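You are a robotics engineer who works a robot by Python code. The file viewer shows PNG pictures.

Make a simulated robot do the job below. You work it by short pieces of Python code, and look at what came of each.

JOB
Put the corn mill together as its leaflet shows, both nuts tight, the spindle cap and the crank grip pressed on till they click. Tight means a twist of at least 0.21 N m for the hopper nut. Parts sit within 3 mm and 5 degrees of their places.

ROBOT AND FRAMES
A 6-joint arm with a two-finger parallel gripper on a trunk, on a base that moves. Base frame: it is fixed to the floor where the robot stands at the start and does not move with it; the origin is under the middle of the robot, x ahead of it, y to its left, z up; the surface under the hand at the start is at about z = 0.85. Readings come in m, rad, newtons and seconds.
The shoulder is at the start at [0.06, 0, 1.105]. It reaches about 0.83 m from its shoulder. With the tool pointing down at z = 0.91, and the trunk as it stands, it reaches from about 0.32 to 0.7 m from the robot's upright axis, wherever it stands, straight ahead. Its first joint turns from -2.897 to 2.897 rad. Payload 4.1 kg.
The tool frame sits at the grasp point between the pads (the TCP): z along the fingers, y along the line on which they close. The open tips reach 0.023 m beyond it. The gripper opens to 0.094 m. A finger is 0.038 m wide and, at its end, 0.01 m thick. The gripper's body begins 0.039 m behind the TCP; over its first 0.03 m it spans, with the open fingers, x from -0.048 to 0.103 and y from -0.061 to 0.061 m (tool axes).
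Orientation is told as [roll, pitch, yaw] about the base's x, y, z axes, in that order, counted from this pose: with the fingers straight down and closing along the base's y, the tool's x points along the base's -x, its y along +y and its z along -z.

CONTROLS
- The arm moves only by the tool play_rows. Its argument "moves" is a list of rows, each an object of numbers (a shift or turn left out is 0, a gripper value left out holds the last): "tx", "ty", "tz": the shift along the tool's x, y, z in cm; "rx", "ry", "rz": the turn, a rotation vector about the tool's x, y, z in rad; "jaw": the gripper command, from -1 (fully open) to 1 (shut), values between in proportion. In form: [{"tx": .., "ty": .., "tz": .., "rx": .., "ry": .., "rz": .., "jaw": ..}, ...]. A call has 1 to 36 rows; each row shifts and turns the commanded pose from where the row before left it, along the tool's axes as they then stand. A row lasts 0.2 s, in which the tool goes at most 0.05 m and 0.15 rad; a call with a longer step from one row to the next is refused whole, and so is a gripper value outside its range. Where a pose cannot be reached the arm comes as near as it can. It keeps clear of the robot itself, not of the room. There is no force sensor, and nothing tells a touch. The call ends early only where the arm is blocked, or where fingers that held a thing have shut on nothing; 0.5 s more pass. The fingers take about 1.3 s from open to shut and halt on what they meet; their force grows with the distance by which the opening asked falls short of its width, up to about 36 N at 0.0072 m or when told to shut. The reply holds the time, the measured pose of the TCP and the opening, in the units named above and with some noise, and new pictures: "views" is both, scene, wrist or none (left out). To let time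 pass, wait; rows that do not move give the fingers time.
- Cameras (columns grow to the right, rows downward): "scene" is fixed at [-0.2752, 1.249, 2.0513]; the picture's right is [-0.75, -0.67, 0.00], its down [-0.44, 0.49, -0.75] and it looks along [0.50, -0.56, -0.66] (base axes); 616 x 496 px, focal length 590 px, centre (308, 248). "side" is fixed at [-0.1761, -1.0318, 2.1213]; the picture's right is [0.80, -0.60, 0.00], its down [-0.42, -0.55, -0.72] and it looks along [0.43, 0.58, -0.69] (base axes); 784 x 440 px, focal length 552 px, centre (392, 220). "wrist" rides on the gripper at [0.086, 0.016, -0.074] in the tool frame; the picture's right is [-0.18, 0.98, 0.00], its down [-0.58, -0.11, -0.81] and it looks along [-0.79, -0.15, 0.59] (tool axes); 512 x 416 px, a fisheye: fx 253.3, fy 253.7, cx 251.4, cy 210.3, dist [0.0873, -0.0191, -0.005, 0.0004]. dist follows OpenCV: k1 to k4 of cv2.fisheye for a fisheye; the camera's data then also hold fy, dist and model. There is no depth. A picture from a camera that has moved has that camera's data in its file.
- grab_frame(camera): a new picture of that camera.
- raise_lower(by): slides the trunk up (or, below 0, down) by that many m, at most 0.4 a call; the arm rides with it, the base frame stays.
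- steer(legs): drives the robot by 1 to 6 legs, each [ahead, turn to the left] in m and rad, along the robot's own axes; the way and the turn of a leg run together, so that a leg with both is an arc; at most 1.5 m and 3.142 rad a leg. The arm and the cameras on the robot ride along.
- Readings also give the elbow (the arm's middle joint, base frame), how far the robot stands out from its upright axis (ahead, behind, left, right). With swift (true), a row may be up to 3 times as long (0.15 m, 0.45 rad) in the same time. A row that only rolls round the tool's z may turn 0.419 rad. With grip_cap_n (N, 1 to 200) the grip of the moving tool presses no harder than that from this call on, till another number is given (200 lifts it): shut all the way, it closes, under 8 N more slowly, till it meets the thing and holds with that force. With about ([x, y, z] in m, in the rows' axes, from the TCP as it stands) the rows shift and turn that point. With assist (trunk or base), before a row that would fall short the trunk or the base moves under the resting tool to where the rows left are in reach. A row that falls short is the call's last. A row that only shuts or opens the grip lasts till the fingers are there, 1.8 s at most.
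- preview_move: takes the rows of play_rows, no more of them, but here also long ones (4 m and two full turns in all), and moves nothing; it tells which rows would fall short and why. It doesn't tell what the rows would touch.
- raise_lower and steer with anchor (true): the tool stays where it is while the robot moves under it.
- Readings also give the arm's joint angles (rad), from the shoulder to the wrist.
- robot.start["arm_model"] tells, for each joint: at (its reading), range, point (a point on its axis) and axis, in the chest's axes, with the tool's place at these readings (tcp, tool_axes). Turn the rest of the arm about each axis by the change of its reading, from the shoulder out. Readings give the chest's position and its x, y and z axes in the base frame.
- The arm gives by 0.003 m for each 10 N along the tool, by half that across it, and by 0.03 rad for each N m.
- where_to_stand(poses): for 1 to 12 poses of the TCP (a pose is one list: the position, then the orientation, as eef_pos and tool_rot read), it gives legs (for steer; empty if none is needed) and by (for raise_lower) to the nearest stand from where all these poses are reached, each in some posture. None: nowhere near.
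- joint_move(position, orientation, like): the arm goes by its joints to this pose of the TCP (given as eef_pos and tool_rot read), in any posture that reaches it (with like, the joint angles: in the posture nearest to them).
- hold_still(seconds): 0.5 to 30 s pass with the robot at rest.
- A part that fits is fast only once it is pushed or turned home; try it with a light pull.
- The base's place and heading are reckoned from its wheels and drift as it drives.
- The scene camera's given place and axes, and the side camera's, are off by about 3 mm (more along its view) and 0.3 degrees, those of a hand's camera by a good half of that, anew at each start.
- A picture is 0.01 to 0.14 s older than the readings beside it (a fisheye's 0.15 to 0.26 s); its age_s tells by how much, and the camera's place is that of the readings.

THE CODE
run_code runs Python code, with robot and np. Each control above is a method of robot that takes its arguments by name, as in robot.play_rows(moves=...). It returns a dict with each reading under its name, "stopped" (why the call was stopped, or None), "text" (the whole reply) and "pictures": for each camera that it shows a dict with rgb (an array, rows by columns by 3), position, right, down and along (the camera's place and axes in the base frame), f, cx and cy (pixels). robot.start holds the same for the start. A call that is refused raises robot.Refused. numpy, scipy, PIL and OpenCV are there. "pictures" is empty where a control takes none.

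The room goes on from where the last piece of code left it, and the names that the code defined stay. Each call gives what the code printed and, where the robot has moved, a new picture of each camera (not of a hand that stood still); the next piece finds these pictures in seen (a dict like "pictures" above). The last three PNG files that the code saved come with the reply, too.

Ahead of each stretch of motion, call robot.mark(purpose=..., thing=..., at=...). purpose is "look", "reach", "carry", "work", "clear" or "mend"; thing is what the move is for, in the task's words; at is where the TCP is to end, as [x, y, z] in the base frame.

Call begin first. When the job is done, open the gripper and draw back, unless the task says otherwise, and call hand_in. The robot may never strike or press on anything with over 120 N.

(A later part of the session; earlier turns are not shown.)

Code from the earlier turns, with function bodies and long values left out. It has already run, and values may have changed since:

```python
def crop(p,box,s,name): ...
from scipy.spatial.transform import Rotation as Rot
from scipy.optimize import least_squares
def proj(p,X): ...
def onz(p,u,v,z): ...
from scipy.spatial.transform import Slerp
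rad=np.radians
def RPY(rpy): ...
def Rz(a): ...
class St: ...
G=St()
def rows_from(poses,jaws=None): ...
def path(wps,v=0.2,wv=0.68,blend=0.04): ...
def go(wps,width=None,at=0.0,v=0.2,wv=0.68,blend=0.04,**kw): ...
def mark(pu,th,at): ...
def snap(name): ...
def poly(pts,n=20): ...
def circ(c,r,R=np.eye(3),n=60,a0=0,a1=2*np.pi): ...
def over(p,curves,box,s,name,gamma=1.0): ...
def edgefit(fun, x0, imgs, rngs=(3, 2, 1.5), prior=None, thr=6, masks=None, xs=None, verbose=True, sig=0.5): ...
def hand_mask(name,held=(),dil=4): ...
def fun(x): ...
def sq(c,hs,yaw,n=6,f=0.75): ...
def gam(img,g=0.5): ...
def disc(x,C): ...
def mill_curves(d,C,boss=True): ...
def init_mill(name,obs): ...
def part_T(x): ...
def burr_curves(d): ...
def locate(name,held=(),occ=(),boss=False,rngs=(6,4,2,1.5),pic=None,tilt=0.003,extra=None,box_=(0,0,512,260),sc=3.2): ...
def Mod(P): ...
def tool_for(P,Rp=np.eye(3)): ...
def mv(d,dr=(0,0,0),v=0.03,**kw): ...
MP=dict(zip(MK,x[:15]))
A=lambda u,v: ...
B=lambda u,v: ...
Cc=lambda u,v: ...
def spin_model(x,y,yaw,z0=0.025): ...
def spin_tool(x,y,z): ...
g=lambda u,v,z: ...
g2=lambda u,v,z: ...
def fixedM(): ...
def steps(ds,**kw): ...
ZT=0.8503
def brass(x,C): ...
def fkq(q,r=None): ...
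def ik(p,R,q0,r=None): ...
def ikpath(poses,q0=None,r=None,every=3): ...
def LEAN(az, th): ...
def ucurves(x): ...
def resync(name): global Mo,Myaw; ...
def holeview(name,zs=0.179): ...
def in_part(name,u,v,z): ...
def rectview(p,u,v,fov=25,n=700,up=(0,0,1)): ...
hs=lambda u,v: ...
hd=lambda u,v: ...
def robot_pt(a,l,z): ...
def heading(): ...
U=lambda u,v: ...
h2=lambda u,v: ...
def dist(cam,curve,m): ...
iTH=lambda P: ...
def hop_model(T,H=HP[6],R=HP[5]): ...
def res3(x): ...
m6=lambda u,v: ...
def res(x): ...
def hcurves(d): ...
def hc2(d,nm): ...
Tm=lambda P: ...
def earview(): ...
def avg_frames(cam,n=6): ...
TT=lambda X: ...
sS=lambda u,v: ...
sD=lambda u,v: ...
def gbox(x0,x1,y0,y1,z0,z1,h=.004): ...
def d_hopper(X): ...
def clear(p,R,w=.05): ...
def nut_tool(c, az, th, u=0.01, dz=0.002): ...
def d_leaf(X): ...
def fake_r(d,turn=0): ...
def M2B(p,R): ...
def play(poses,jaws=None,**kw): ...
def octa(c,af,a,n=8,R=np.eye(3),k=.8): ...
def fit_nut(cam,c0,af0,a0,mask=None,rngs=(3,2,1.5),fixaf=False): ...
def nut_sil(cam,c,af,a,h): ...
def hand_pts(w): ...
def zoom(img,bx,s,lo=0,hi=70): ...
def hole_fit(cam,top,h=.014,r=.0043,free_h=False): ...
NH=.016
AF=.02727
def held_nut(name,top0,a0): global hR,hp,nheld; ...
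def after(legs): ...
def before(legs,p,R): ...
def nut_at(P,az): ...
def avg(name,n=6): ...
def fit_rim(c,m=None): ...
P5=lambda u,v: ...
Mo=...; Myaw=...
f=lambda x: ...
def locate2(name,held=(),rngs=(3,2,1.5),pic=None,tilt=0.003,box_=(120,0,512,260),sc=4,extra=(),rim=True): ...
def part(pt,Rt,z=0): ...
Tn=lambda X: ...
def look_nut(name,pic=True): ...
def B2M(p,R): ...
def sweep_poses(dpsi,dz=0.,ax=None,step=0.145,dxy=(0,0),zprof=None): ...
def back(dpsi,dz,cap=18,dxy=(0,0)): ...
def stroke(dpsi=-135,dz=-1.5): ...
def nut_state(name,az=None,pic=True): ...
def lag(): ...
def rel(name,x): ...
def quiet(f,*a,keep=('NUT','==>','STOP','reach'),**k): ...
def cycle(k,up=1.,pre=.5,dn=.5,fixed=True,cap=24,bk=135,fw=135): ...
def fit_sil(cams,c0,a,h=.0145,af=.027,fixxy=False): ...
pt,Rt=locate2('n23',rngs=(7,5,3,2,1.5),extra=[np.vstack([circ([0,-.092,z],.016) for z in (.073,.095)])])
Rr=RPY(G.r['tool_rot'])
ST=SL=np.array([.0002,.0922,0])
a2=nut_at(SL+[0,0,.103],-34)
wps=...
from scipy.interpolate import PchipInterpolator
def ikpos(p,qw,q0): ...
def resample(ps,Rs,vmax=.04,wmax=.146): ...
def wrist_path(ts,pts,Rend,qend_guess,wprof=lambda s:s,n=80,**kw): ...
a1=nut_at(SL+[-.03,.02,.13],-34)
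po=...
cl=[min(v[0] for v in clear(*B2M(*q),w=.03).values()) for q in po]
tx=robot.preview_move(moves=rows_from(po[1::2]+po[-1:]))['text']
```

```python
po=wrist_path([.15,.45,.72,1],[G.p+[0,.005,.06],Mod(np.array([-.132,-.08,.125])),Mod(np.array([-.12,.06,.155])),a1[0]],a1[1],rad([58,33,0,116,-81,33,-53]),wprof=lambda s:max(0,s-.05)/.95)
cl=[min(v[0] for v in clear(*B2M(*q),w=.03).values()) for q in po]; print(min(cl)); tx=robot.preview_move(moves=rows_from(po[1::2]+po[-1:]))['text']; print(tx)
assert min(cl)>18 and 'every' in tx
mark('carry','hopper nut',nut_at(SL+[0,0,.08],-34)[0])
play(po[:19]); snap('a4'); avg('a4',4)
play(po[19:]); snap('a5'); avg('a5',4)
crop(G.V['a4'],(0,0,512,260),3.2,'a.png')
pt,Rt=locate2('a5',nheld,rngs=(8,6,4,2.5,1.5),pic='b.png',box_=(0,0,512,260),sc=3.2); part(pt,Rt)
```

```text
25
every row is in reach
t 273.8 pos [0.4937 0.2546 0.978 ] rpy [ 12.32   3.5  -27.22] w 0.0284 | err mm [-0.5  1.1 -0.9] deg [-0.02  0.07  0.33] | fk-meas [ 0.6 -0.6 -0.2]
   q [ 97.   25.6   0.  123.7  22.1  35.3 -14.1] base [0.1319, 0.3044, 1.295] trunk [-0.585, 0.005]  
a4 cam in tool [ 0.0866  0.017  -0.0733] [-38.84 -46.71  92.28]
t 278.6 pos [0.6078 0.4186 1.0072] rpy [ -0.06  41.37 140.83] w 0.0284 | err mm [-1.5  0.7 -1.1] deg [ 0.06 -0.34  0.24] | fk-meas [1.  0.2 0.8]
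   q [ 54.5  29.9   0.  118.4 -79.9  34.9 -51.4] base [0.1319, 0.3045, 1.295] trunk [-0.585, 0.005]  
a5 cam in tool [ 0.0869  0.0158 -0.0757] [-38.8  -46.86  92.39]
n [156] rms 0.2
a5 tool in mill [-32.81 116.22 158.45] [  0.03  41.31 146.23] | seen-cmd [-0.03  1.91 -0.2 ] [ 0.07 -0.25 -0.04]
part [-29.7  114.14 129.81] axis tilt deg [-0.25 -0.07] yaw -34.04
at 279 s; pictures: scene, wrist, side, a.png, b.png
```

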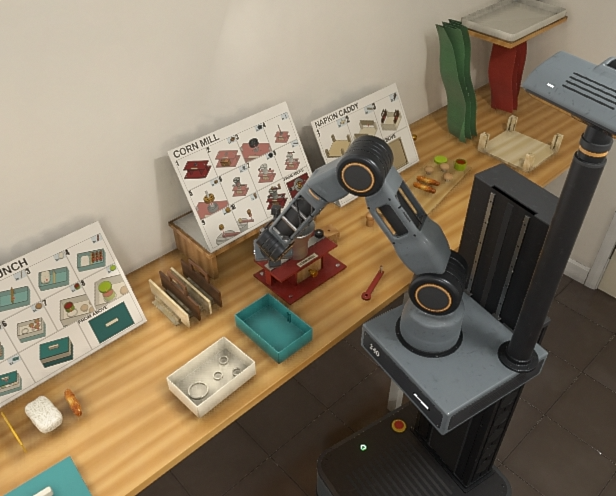

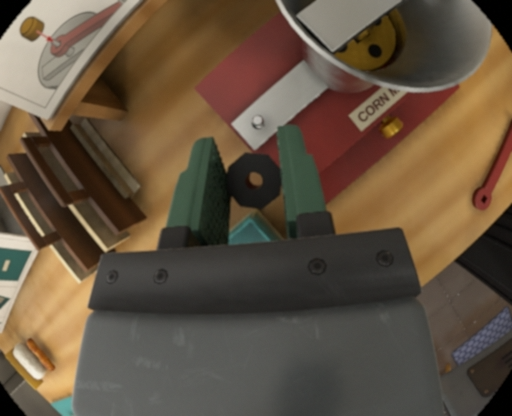

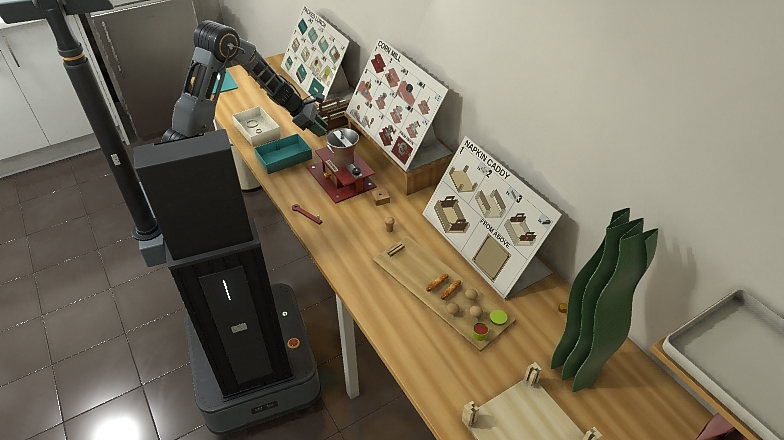

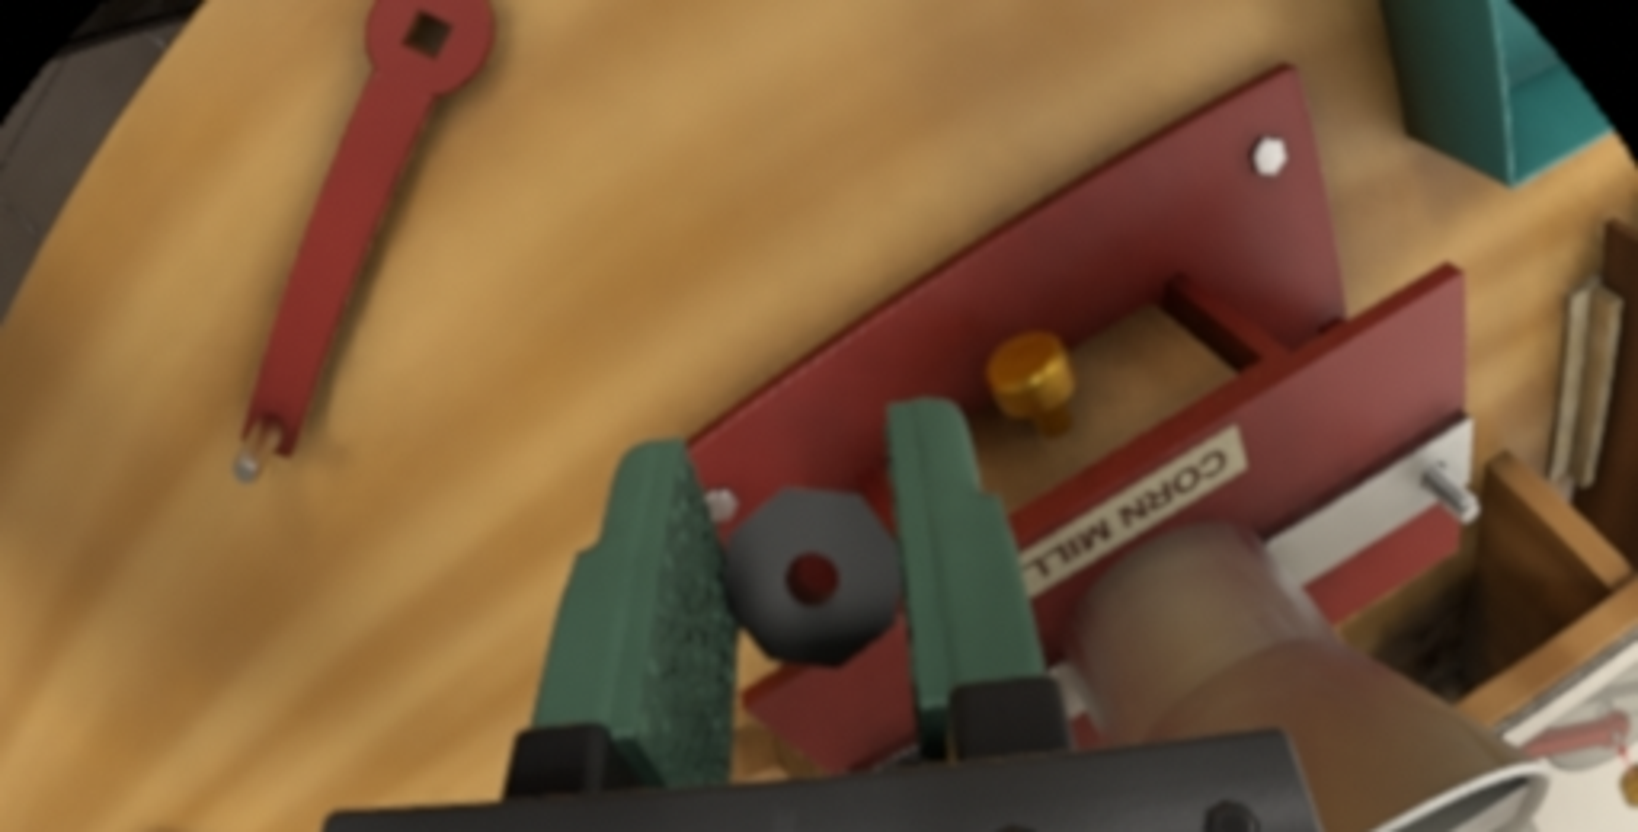

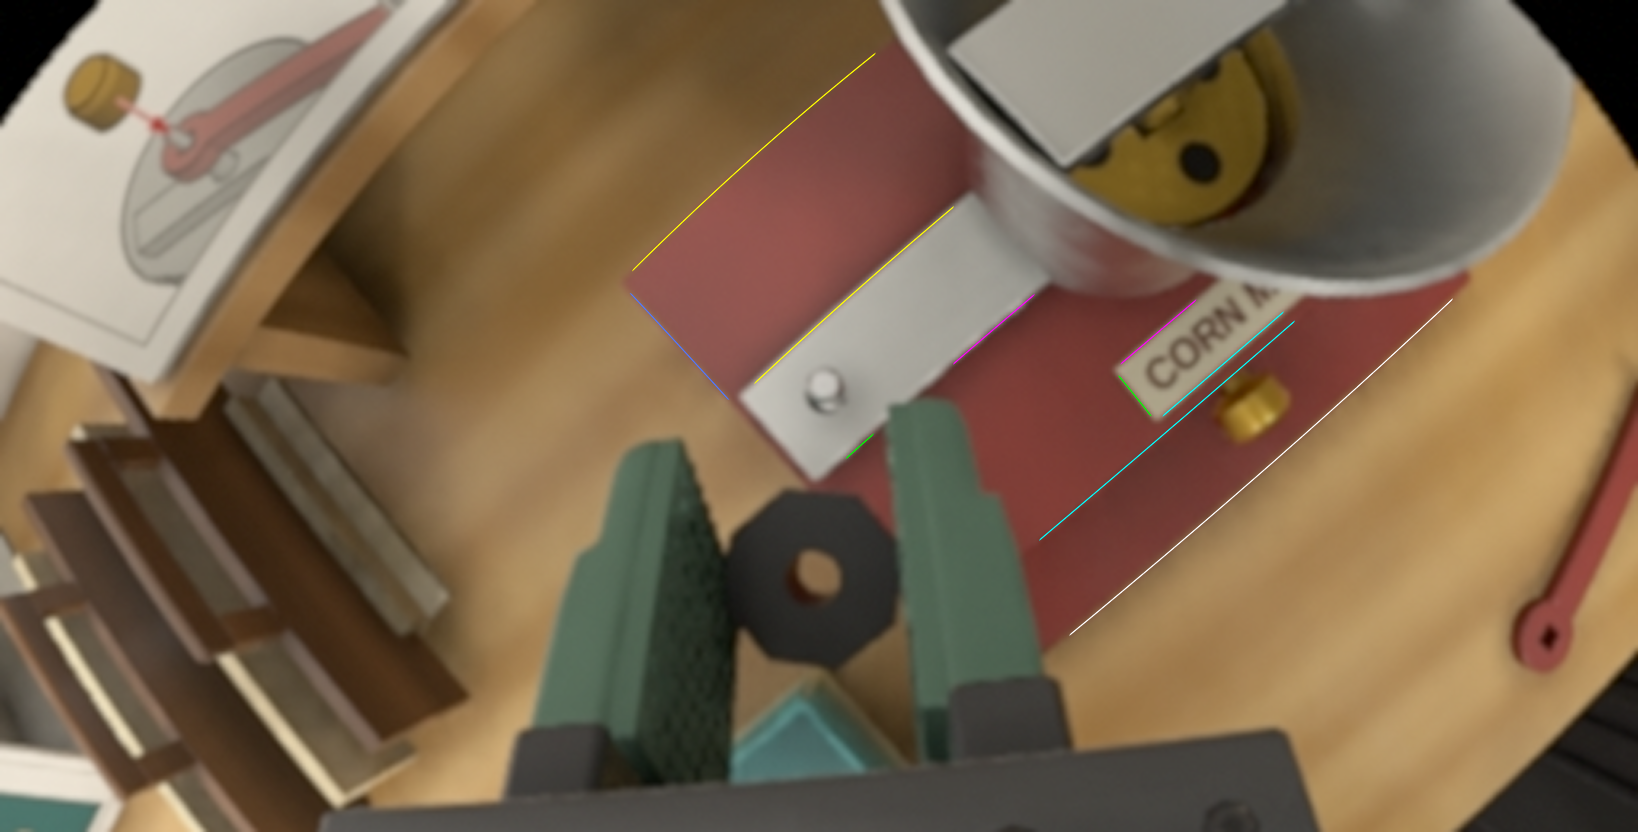

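```python
Mo_,My_=Mo.copy(),Myaw; P3=lambda u,v:(u/3.2,v/3.2)
Mo,Myaw=init_mill('a4',[([MP['lx0'],MP['ly'],.0675],P3(1236,425)),([MP['lx1'],MP['ly'],.0675],P3(1247,468)),([-.06,.112,.0675],P3(1462,274)),([-.06,-.112,.0675],P3(744,708)),([-.1,.115,.006],P3(1296,68))])
locate2('a4',nheld,tilt=.02,rngs=(5,3,2,1.5),pic='a.png',box_=(200,0,512,260),sc=4.5); Mo,Myaw=Mo_,My_
c4=G.V['a4']['mcam']; c5=G.V['a5']['mcam']
ear=poly([[-.014,.035,.073],[.0145,.035,.073],[.0145,.109,.073],[-.014,.109,.073]])
over(c4,[circ([0,.0922,.094],.0033),circ([0,.0922,.073],.0045),ear],(420,120,470,170),18,'b.png')
over(c5,[circ([0,.0922,.094],.0033),circ([0,.0922,.073],.0045),ear],(228,100,282,154),18,'c.png')
```

```text
init [0.6329 0.2984 0.8505] -5.329129905774269 [-0.2 -0.3 -0.4 -0.1  0.3  0.2  0.2  0.2  0.2  0. ]
n [177] rms 0.21
a4 tool in mill [-132.56  -57.78  127.72] [ 12.3    3.98 -21.9 ] | seen-cmd [ 1.43 -0.19 -0.63] [0.14 0.52 0.32]
at 279 s; pictures: a.png, b.png, c.png
```

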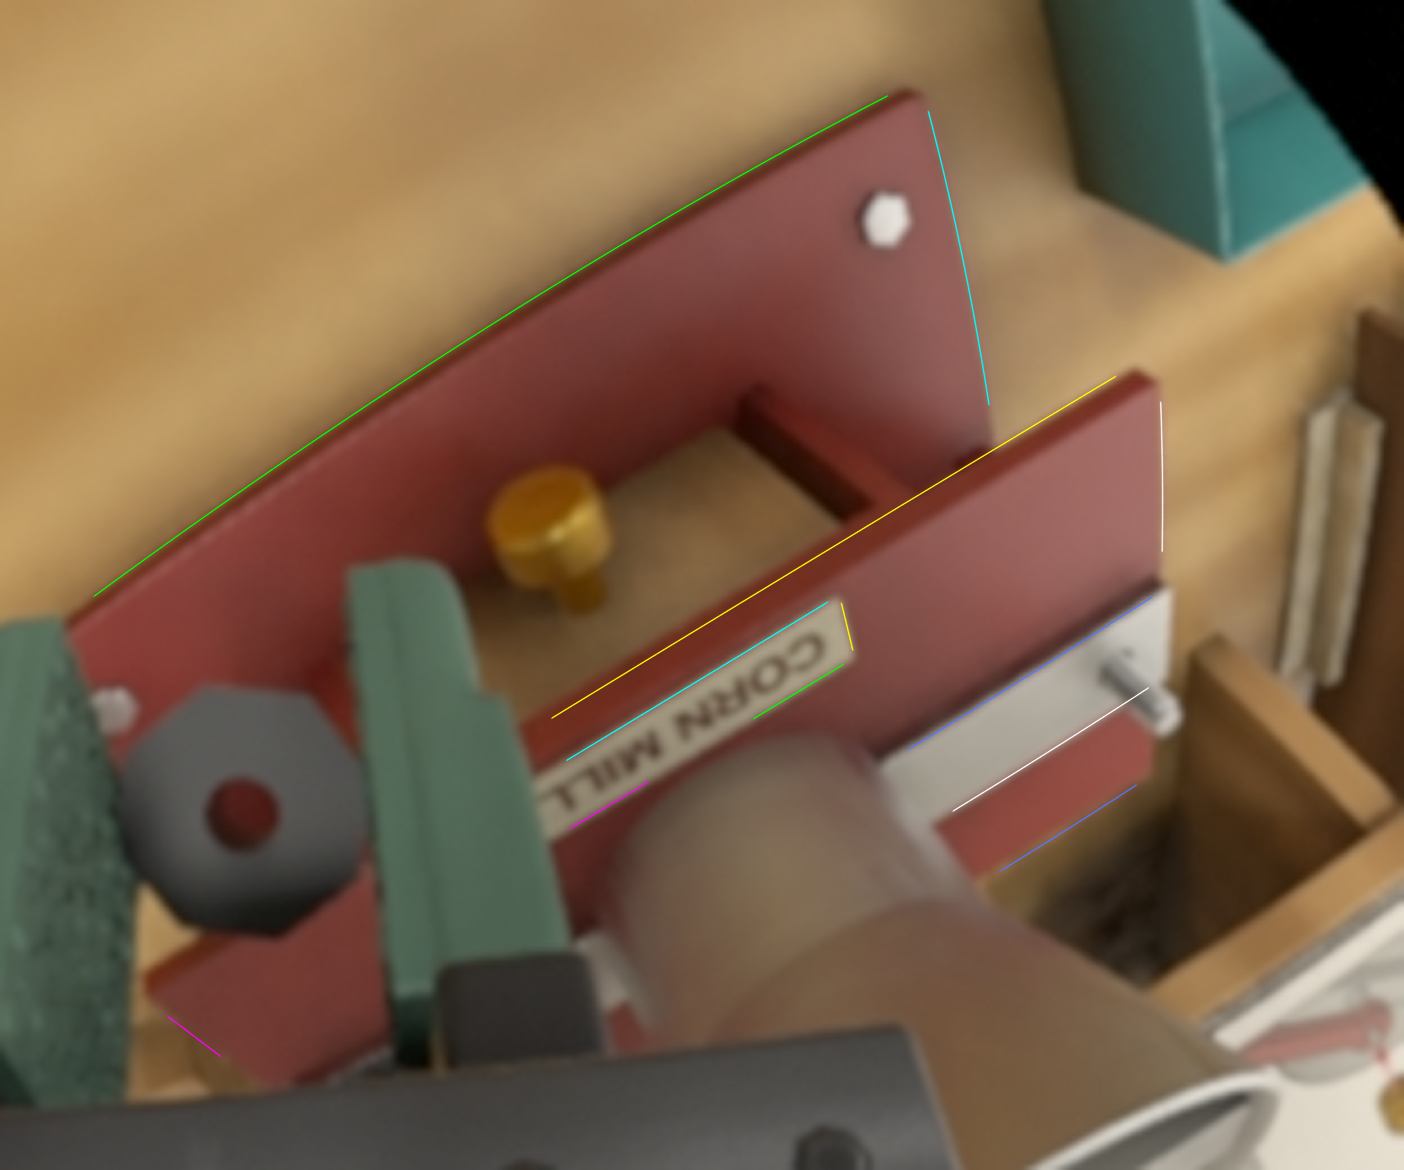

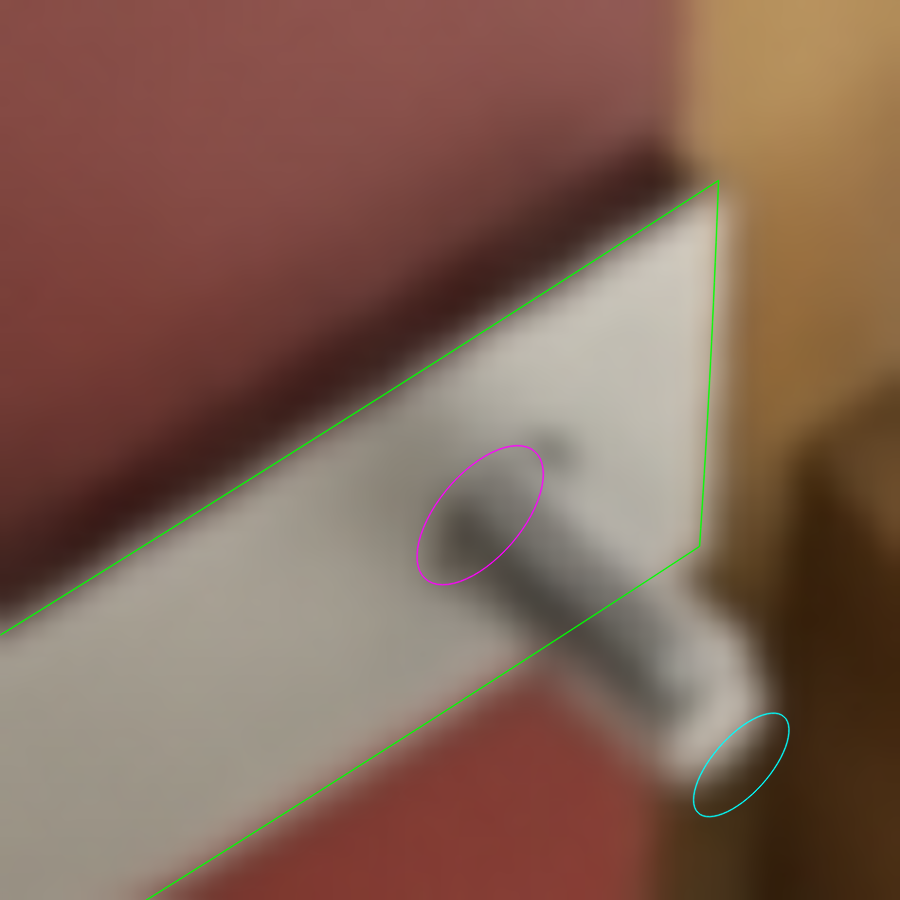

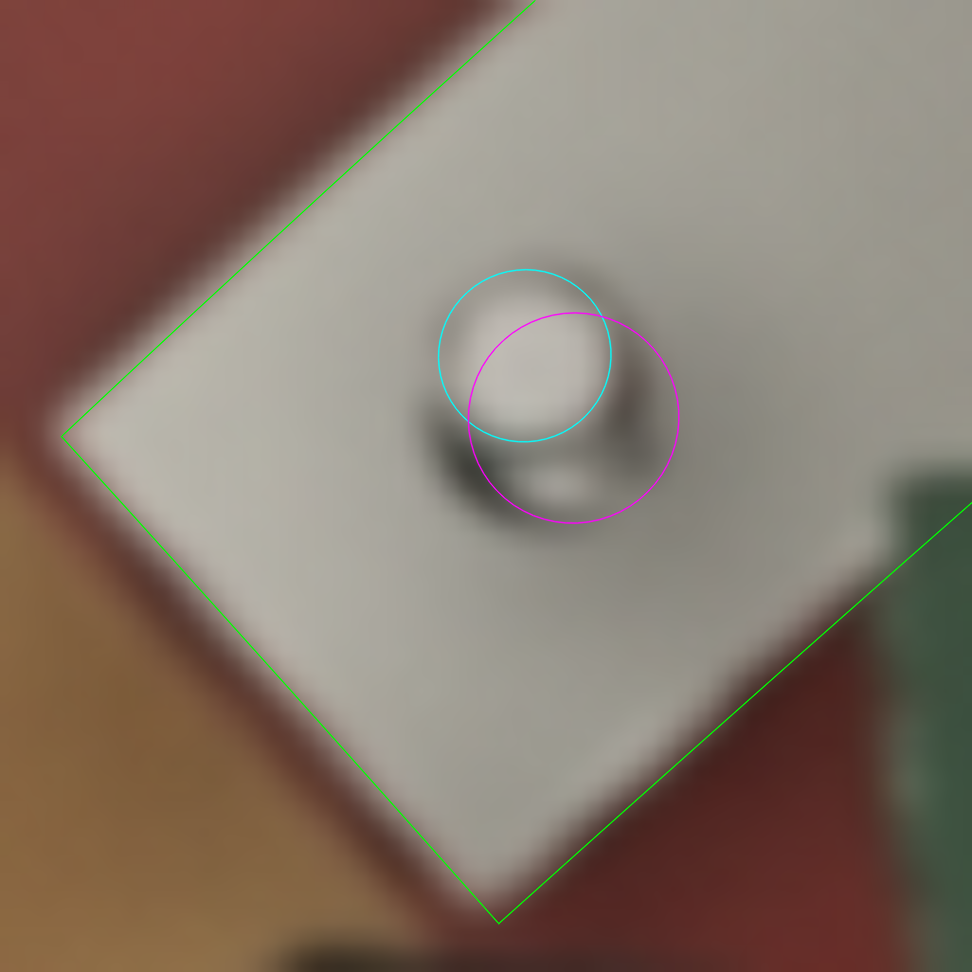

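```python
def fit_circ(c,c0,r0,rngs=(2,1.5,1.2),thr=2,gain=1):
    f=lambda x:circ([x[0],x[1],c0[2]],x[2],n=24,a1=2*np.pi*23/24)
    x=edgefit(lambda x:[[proj(c,f(x))]],[c0[0],c0[1],r0],[c['rgb']],rngs=rngs,thr=thr,verbose=False); return np.array([x[0],x[1],c0[2]]),x[2]
res={}
for k in ['n11','n12','n14a','n14b','n16a','n16b','n18a','n18b','n19a','n19b','n20a','n20b','n21a','n21b']:
    c=G.V[k]['mcam']; s,r_=fit_circ(c,[.0003,-.0922,.091],.0032); m=hand_mask(k,dil=1); best=None
    for a in rad([0,15,30]):
        f=lambda x:octa(x[:3],AF,x[3]); x=edgefit(lambda x:[[proj(c,X) for X in f(x)]],[.0003,-.0922,.095,a],[c['rgb']],rngs=(3,2,1.5),masks=[m],thr=3,verbose=False)
        mm,nr,ok=G.Ms[0]; e=np.abs(((np.vstack([proj(c,X) for X in f(x)])-mm)*nr).sum(1)[ok]).mean()
        if best is None or e<best[0]: best=(e,x)
    n_=onz(c,*proj(c,best[1][:3]),.091); sl=(s-c['position'])[:2]/(c['position'][2]-.091); res[k]=((n_-s)[:2],sl)
    print(k,'stud',(s[:2]*1e3).round(2),round(r_*1e3,2),'nut-stud',((n_-s)[:2]*1e3).round(2),'slope',sl.round(3))
for a,b in (('n11','n12'),('n14a','n14b'),('n16a','n16b'),('n18a','n18b'),('n19a','n19b'),('n20a','n20b'),('n20a','n21b')):
    d=res[a][0]-res[b][0]; s=res[a][1]-res[b][1]; print(a,b,'nut top above stud top, mm',round(d@s/(s@s)*1e3,2))
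print(fit_circ(c5,[0,.0922,.091],.003), onz(c5,228+528/18,100+362/18,.091))
```

```text
n11 stud [  0.24 -92.43] 2.94 nut-stud [ 0.12 -0.34] slope [ 0.055 -0.156]
n12 stud [  0.16 -92.06] 3.07 nut-stud [-0.33 -0.03] slope [-0.153  0.07 ]
n14a stud [  0.12 -92.36] 3.07 nut-stud [ 0.2  -0.23] slope [ 0.049 -0.154]
n14b stud [  0.13 -92.09] 3.11 nut-stud [-0.23  0.01] slope [-0.146  0.073]
n16a stud [  0.19 -92.41] 3.03 nut-stud [ 0.16 -0.13] slope [ 0.048 -0.153]
n16b stud [  0.14 -92.1 ] 3.12 nut-stud [-0.1   0.07] slope [-0.148  0.072]
n18a stud [ -0.05 -92.35] 3.11 nut-stud [ 0.13 -0.08] slope [ 0.055 -0.155]
n18b stud [  0.09 -92.  ] 3.16 nut-stud [ 0.04 -0.18] slope [-0.148  0.07 ]
n19a stud [  0.16 -92.44] 3.1 nut-stud [ 0.09 -0.06] slope [ 0.05  -0.154]
n19b stud [  0.19 -92.09] 3.14 nut-stud [ 0.03 -0.2 ] slope [-0.15   0.072]
n20a stud [  0.22 -92.42] 3.12 nut-stud [0.07 0.1 ] slope [ 0.037 -0.163]
n20b stud [  0.2  -92.09] 3.13 nut-stud [-0.    0.02] slope [-0.148  0.072]
n21a stud [  0.27 -92.15] 3.14 nut-stud [ 0.15 -0.17] slope [-0.169 -0.033]
n21b stud [  0.2  -92.07] 3.14 nut-stud [-0.   -0.21] slope [-0.158  0.065]
n11 n12 nut top above stud top, mm 1.73
n14a n14b nut top above stud top, mm 1.58
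n16a n16b nut top above stud top, mm 1.06
n18a n18b nut top above stud top, mm -0.04
n19a n19b nut top above stud top, mm -0.19
n20a n20b nut top above stud top, mm -0.07
n20a n21b nut top above stud top, mm -0.63
(array([-0.0001,  0.0923,  0.091 ]), np.float64(0.002739420218676422)) [0.0002 0.0922 0.091 ]
at 279 s; pictures: none, as the robot has not moved
```

```python
resync('a5'); ST=SL=np.array([.0001,.0923,0])
a1=nut_at(SL+[-.002,.001,.112],-33); a2=nut_at(SL+[0,0,.0985],-33)
go([(*a1,.08),(*a2,.04)],blend=.025)
snap('a6'); avg('a6',4); pt,Rt=locate2('a6',nheld,pic='a.png'); part(pt,Rt)
c=G.V['a6']['mcam']
over(c,[Tn(circ([0,0,NH],.0043)),Tn(circ([0,0,0],.0043)),circ(SL+[0,0,.091],.0031)],(240,164,272,196),25,'b.png',gamma=.7)
```

```text
mill [0.6311 0.2991 0.8499] -5.339582664353939
t 280.2 pos [0.6357 0.3948 0.9764] rpy [  0.52  41.31 142.49] w 0.0284 | err mm [-1.3  1.4 -0.6] deg [-0.24 -0.03  0.25] | fk-meas [0.9 0.1 0.3]
   q [ 59.1  36.6   0.  113.8 -87.2  31.8 -48.9] base [0.1319, 0.3045, 1.295] trunk [-0.585, 0.005]  
a6 cam in tool [ 0.086   0.0156 -0.0742] [-38.66 -46.93  92.42]
n [59] rms 0.22
a6 tool in mill [ -1.52  95.05 127.47] [  0.46  41.38 147.97] | seen-cmd [1.41 0.7  0.32] [-0.24 -0.13  0.42]
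part [ 1.59 92.9  98.84] axis tilt deg [-0.13  0.24] yaw -32.58
at 280 s; pictures: scene, wrist, side, a.png, b.png
```

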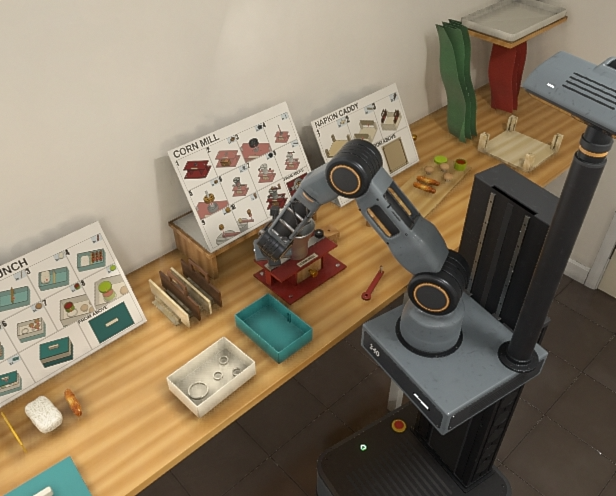

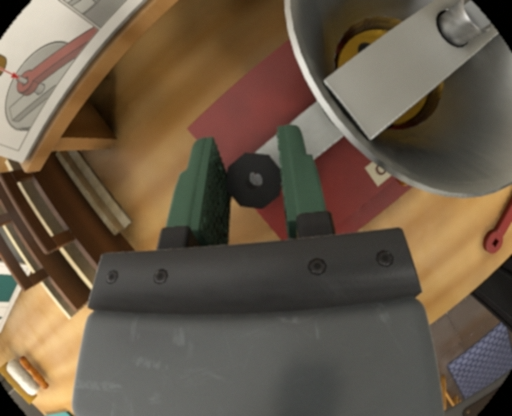

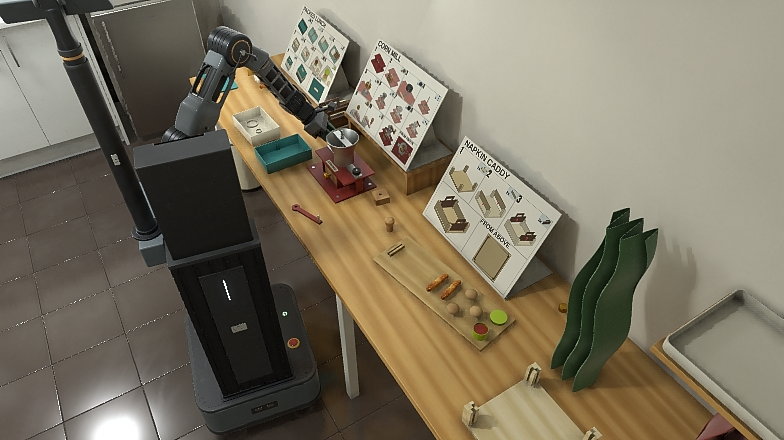

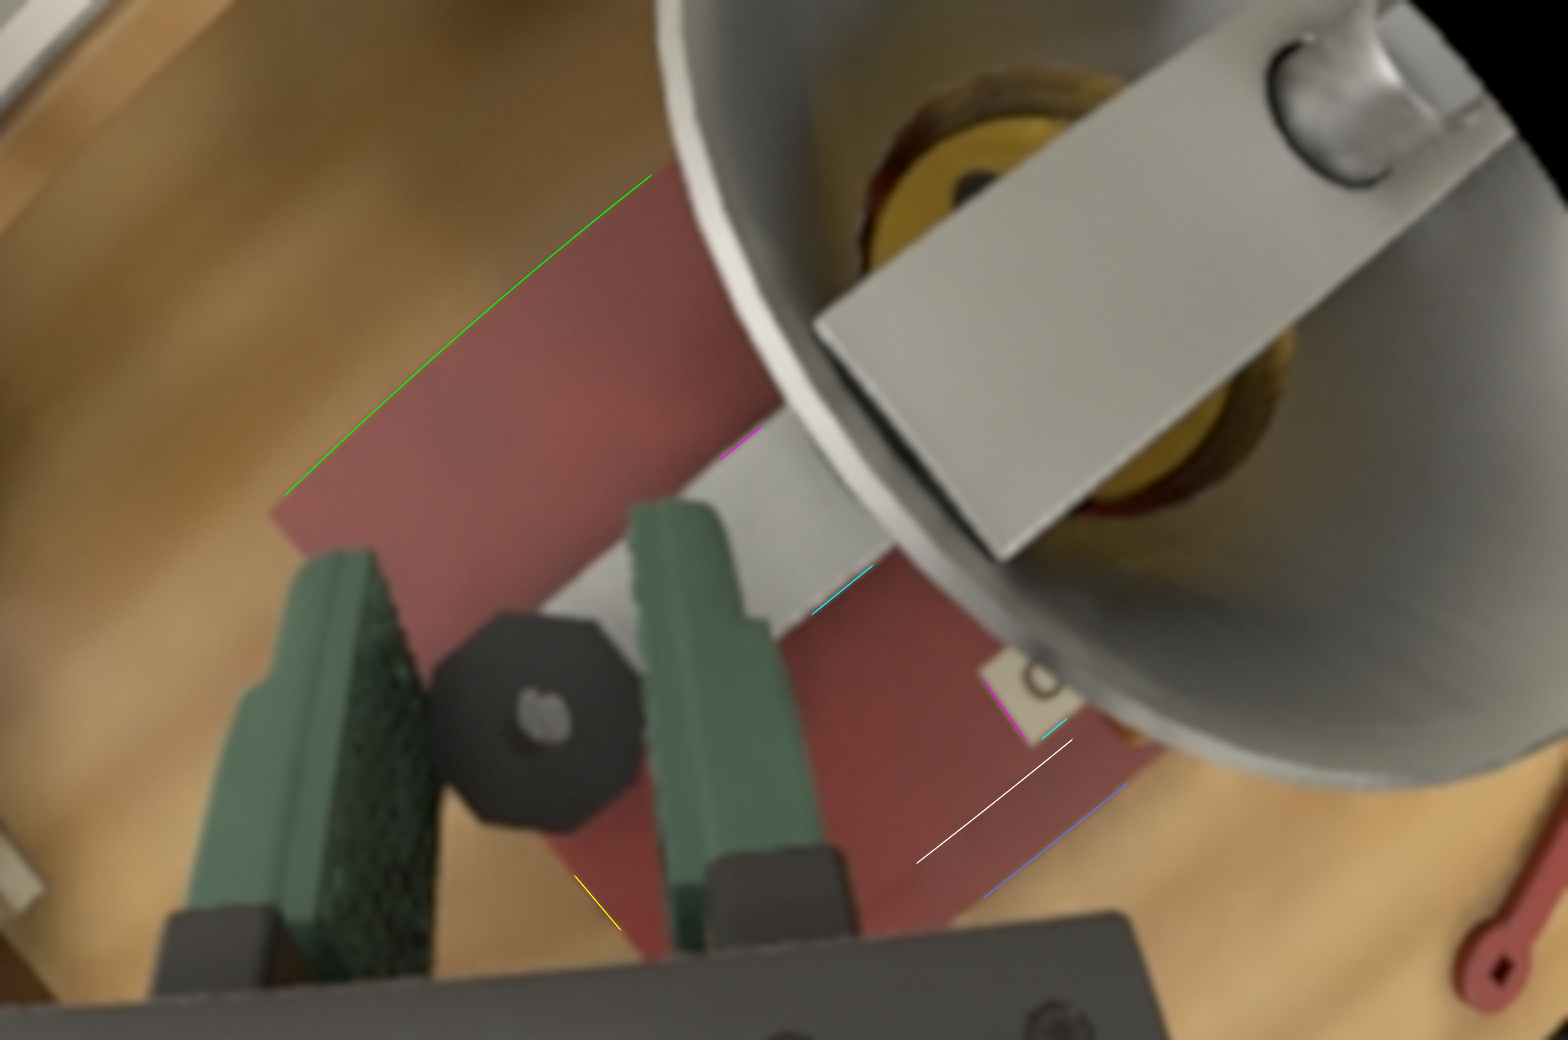

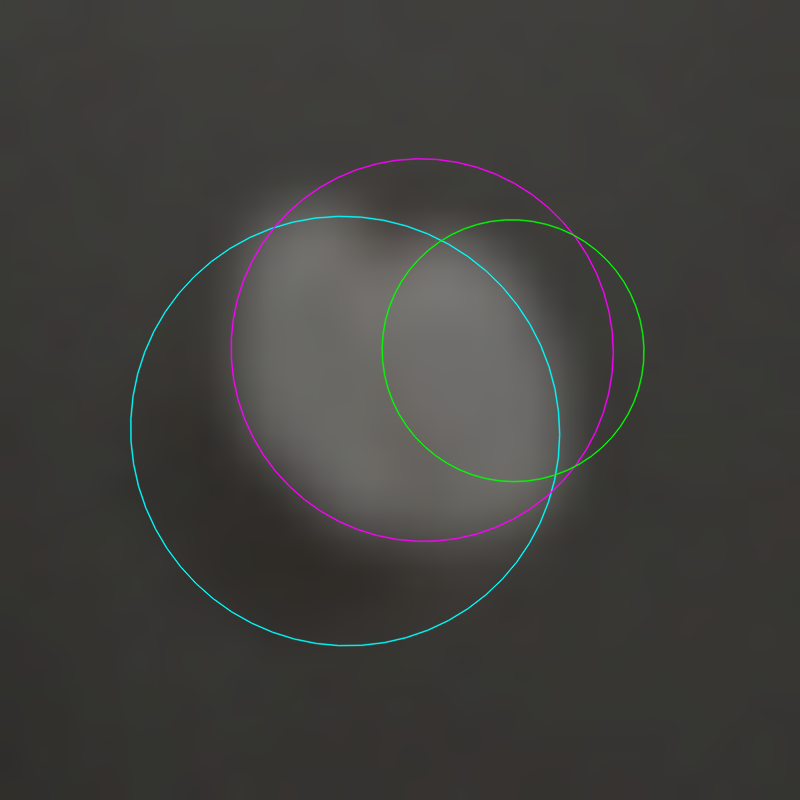

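```python
steps([[-1.0,-.4,-1],[-1.45,-.6,-3],[-1.45,-.6,-5.5],[-1.45,-.6,-8],[-1.45,-.6,-10.5],[-1.45,-.6,-13],[-1.45,-.6,-15.5],[-1.45,-.6,-17.5],[-1.45,-.6,-18.7],[-1.45,-.6,-19]])
G.nz=.098; x=nut_state('a7'); part(*G.V['a7']['mill'])
po=sweep_poses(-123,-.5); print(robot.preview_move(moves=rows_from(po))['text'],clear(*B2M(po[-1][0]+[0,0,.002],po[-1][1]),w=.042)); ikpath(po,every=6)
```

```text
t 282.3 pos [0.6364 0.3938 0.9589] rpy [  0.29  41.31 142.21] w 0.0284 | err mm [0.9 0.9 0.9] deg [-0.11 -0.14  0.11] | fk-meas [-0.8  0.7  1.4]
   q [ 59.1  39.1   0.  113.5 -90.8  31.8 -44.5] base [0.1319, 0.3044, 1.295] trunk [-0.585, 0.005]  
a7 cam in tool [ 0.0853  0.0162 -0.075 ] [-38.97 -46.91  92.24]
n [69] rms 0.21
a7 tool in mill [ -3.11  94.11 109.43] [  0.24  41.37 147.66] | seen-cmd [1.26 0.36 1.28] [-0.1  -0.22  0.26]
  NUT top [-0.03 91.75 97.13] hand az -32.74 nut - hand -13.5 e 0.15
part [ 0.03 92.02 80.8 ] axis tilt deg [-0.22  0.1 ] yaw -32.74
every row is in reach {'f': (15, 67), 'body': (7, 49), 'blk': (61, 38), 'cam': (45, 102), 'cyl': (47, 22)}
0 [0.636 0.393 0.958] [ 59.  40.   0. 112. -85.  34. -46.] 0.0
6 [0.638 0.394 0.958] [ 57.  52.   0.  87. -44.  64. -45.] 0.0
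12 [0.641 0.393 0.958] [ 63.  65.   0.  61. -20.  92. -25.] 0.0
16 [0.642 0.392 0.958] [ 68.  69.   0.  52.  -8.  99. -11.] 0.0
at 282 s; pictures: scene, wrist, side, b.png
```

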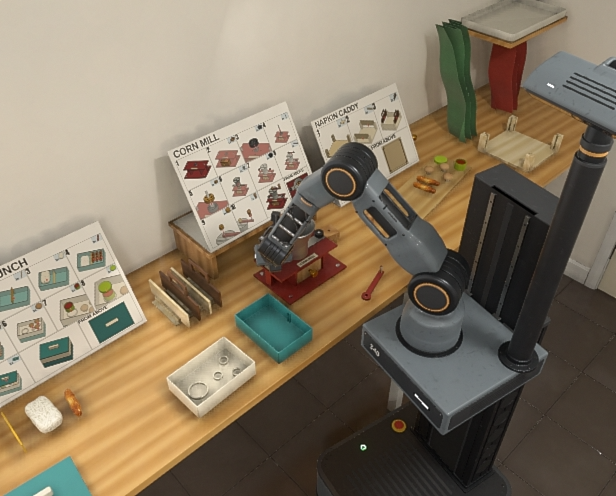

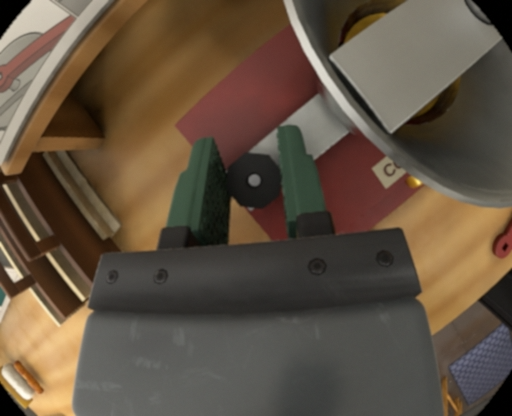

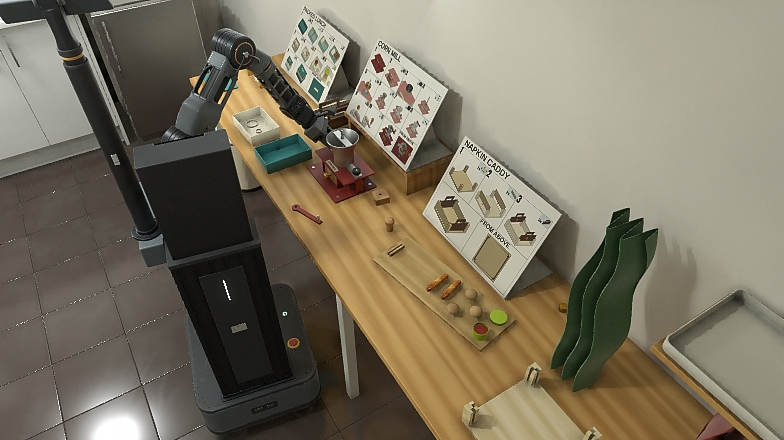

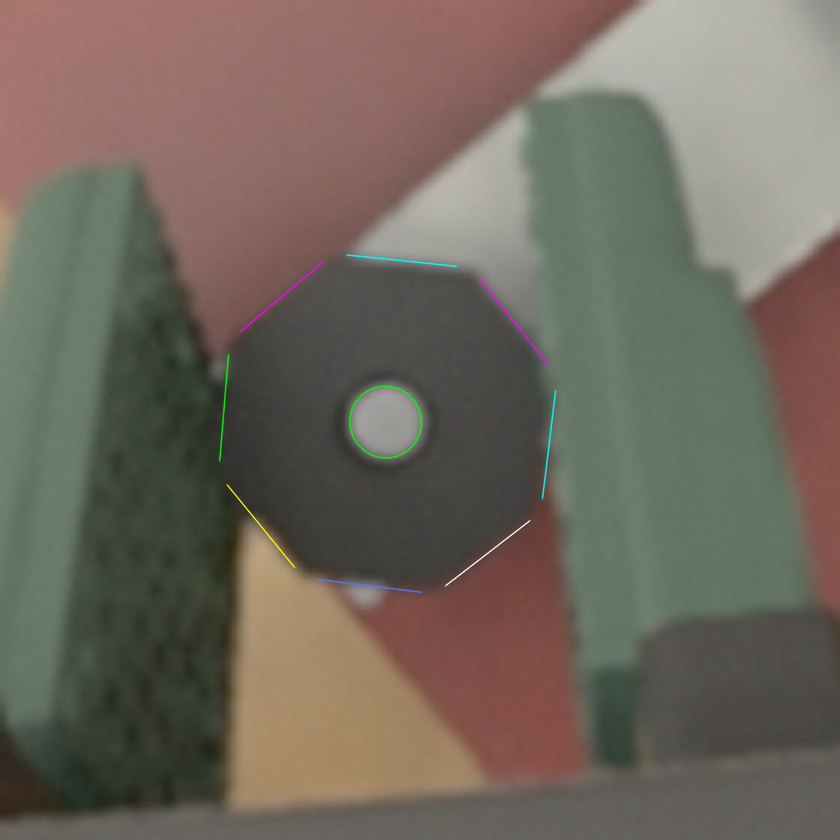

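```python
po=sweep_poses(-124,-1.6,zprof=lambda s:.7*min(1,s*11)+.3*s)
mark('work','hopper nut',po[-1][0])
play(po); x=nut_state('a8',pic=False)
t_=quiet(cycle,'a9',up=.3,pre=.1,dn=.5,cap=200,bk=134,fw=134,fixed=False,keep=('NUT','==>','STOP','tool in','err'))
locate2('a9b',nheld,pic='a.png',box_=(0,0,512,260),sc=3);
```

```text
t 286.0 pos [0.6427 0.3929 0.9584] rpy [ 0.17 41.08 18.45] w 0.0284 | err mm [0.9 1.3 2. ] deg [-0.06 -0.08  0.43] | fk-meas [ 0.5 -0.6  0.8]
   q [ 67.6  68.8   0.   52.1  -7.7  99.4 -10.4] base [0.1319, 0.3045, 1.295] trunk [-0.585, 0.005]  
a8 cam in tool [ 0.0859  0.0171 -0.0742] [-39.02 -46.82  92.45]
n [139] rms 0.23
a8 tool in mill [  3.38  93.96 109.17] [ 0.26 41.27 25.  ] | seen-cmd [1.33 0.9  2.62] [-0.07  0.11  1.58]
  NUT top [-0.05 92.37 96.41] hand az -155.42 nut - hand -13.6 e 0.13
t 291.9 pos [0.6341 0.3941 0.9554] rpy [  0.69  41.25 152.35] w 0.028 | err mm [-1.1  1.7 -1.3] deg [-0.32  0.04 -0.01] | fk-meas [ 0.7 -0.6  0.2]
a9a tool in mill [ -3.27  93.74 105.39] [  0.68  41.29 157.77] | seen-cmd [ 1.41  0.54 -1.46] [-0.34 -0.03  0.08]
  NUT top [ 0.15 91.83 96.65] hand az -22.92 nut - hand -13.1 e 0.2
t 295.8 pos [0.6433 0.393  0.9549] rpy [ 0.4  41.14 18.45] w 0.028 | err mm [ 1.5  1.4 -1.2] deg [0.08 0.03 0.28] | fk-meas [-0.2  0.1  0.3]
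a9b tool in mill [  3.39  93.98 105.36] [ 0.47 41.3  24.62] | seen-cmd [ 1.35  0.92 -0.89] [0.06 0.2  1.06]
  NUT top [-0.16 92.47 96.21] hand az -155.94 nut - hand -11.1 e 0.14
==> slip 1.9 dz -0.44 lag -0.01 0.28 dw 0.0
n [105] rms 0.24
a9b tool in mill [  3.39  93.98 105.36] [ 0.47 41.3  24.62] | seen-cmd [ 1.35  0.92 -0.89] [0.06 0.2  1.06]
at 296 s; pictures: scene, wrist, side, b.png, a.png
```

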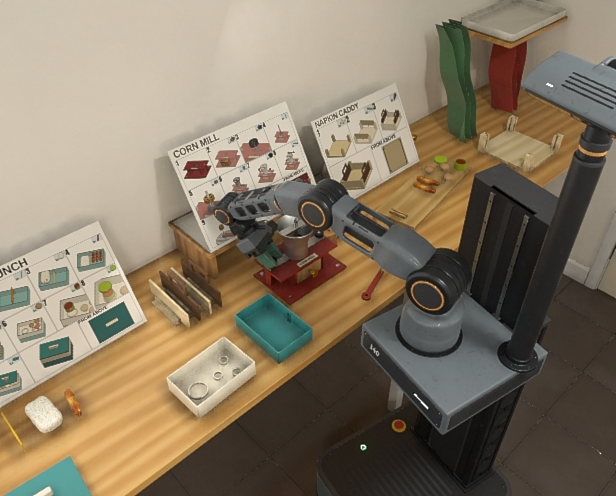

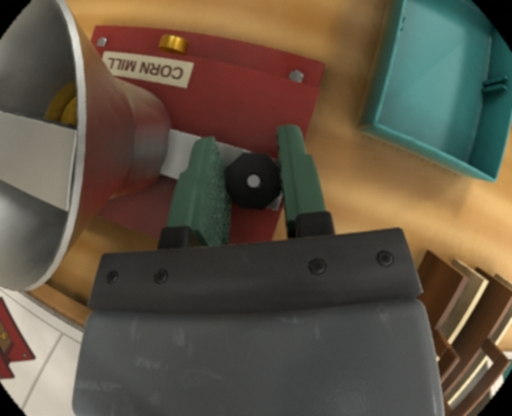

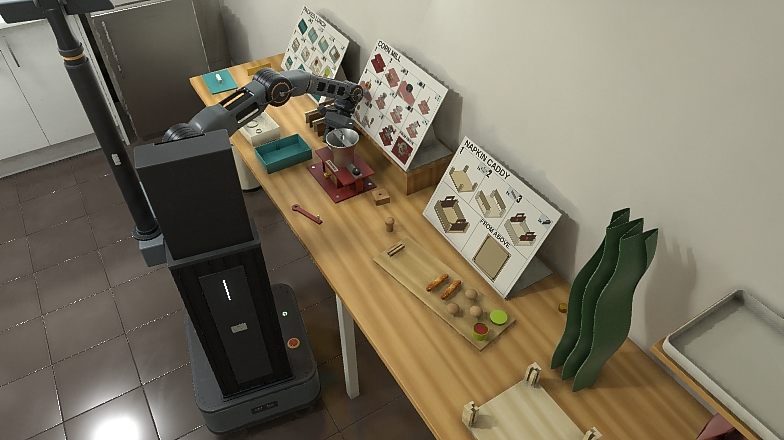

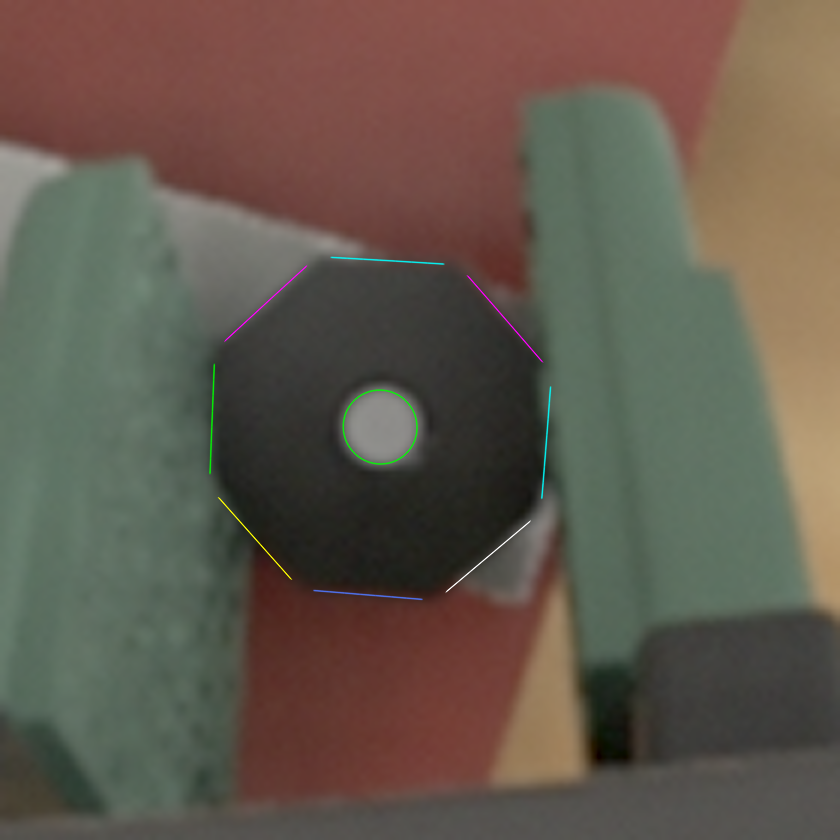

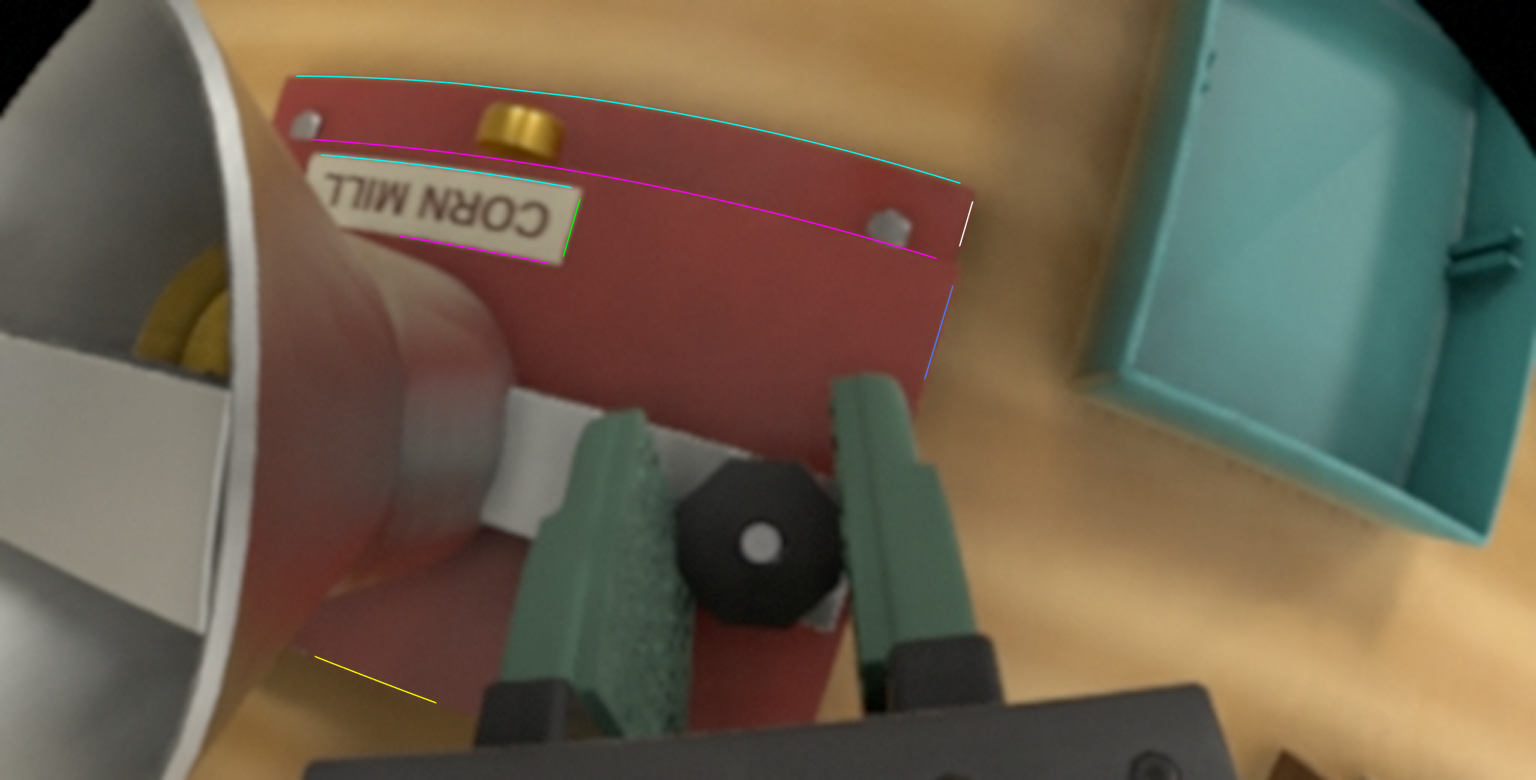

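```python
last='a9b'
for i in range(10,18):
    zt=G.V[last]['mill'][0][2]*1e3; up=float(np.clip(.6+(105.8-zt),0,1.8))
    t_=quiet(cycle,'a%d'%i,up=up,pre=.1,dn=.5,cap=200,bk=134,fw=134,fixed=False,keep=('NUT','==>','STOP','tool in')); last='a%db'%i
    if t_: break
```

```text
a10a tool in mill [ -3.02  93.47 106.64] [  0.06  41.24 157.86] | seen-cmd [ 1.67  0.27 -0.64] [ 0.12 -0.16  0.57]
  NUT top [ 0.22 91.89 96.08] hand az -22.43 nut - hand -11.5 e 0.2
a10b tool in mill [  2.23  92.14 105.92] [ 0.09 41.02 23.77] | seen-cmd [ 0.18 -0.92 -0.77] [-0.09 -0.17  0.47]
  NUT top [-1.45 90.92 98.26] hand az -156.53 nut - hand -8.6 e 0.56
==> slip 3.0 dz 2.18 lag 0.52 0.41 dw 0.0
a11a tool in mill [ -2.67  93.29 104.36] [  0.11  41.47 157.54] | seen-cmd [ 2.01  0.09 -2.81] [-0.01 -0.35  0.22]
  NUT top [ 0.1  91.71 96.32] hand az -22.78 nut - hand -8.9 e 0.24
a11b tool in mill [  3.09  93.48 104.43] [ 0.55 41.13 24.69] | seen-cmd [ 1.04  0.43 -2.14] [0.18 0.07 1.09]
  NUT top [-0.04 92.28 95.09] hand az -155.91 nut - hand -9.5 e 0.16
==> slip -0.6 dz -1.23 lag 0.25 0.53 dw 0.0
a12a tool in mill [ -2.66  93.29 105.33] [  0.01  41.23 157.34] | seen-cmd [ 2.03  0.09 -3.04] [ 0.16 -0.17  0.08]
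  NUT top [ 0.14 91.78 95.89] hand az -22.92 nut - hand -7.6 e 0.29
a12b tool in mill [  2.24  91.91 104.62] [ 0.1  41.19 23.32] | seen-cmd [ 0.2  -1.14 -3.15] [-0.15 -0.01  0.01]
  NUT top [ -1.33  92.58 100.85] hand az -156.99 nut - hand 7.7 e 0.62
==> slip 15.4 dz 4.95 lag -0.02 0.35 dw 0.0
at 325 s; pictures: scene, wrist, side, b.png
```

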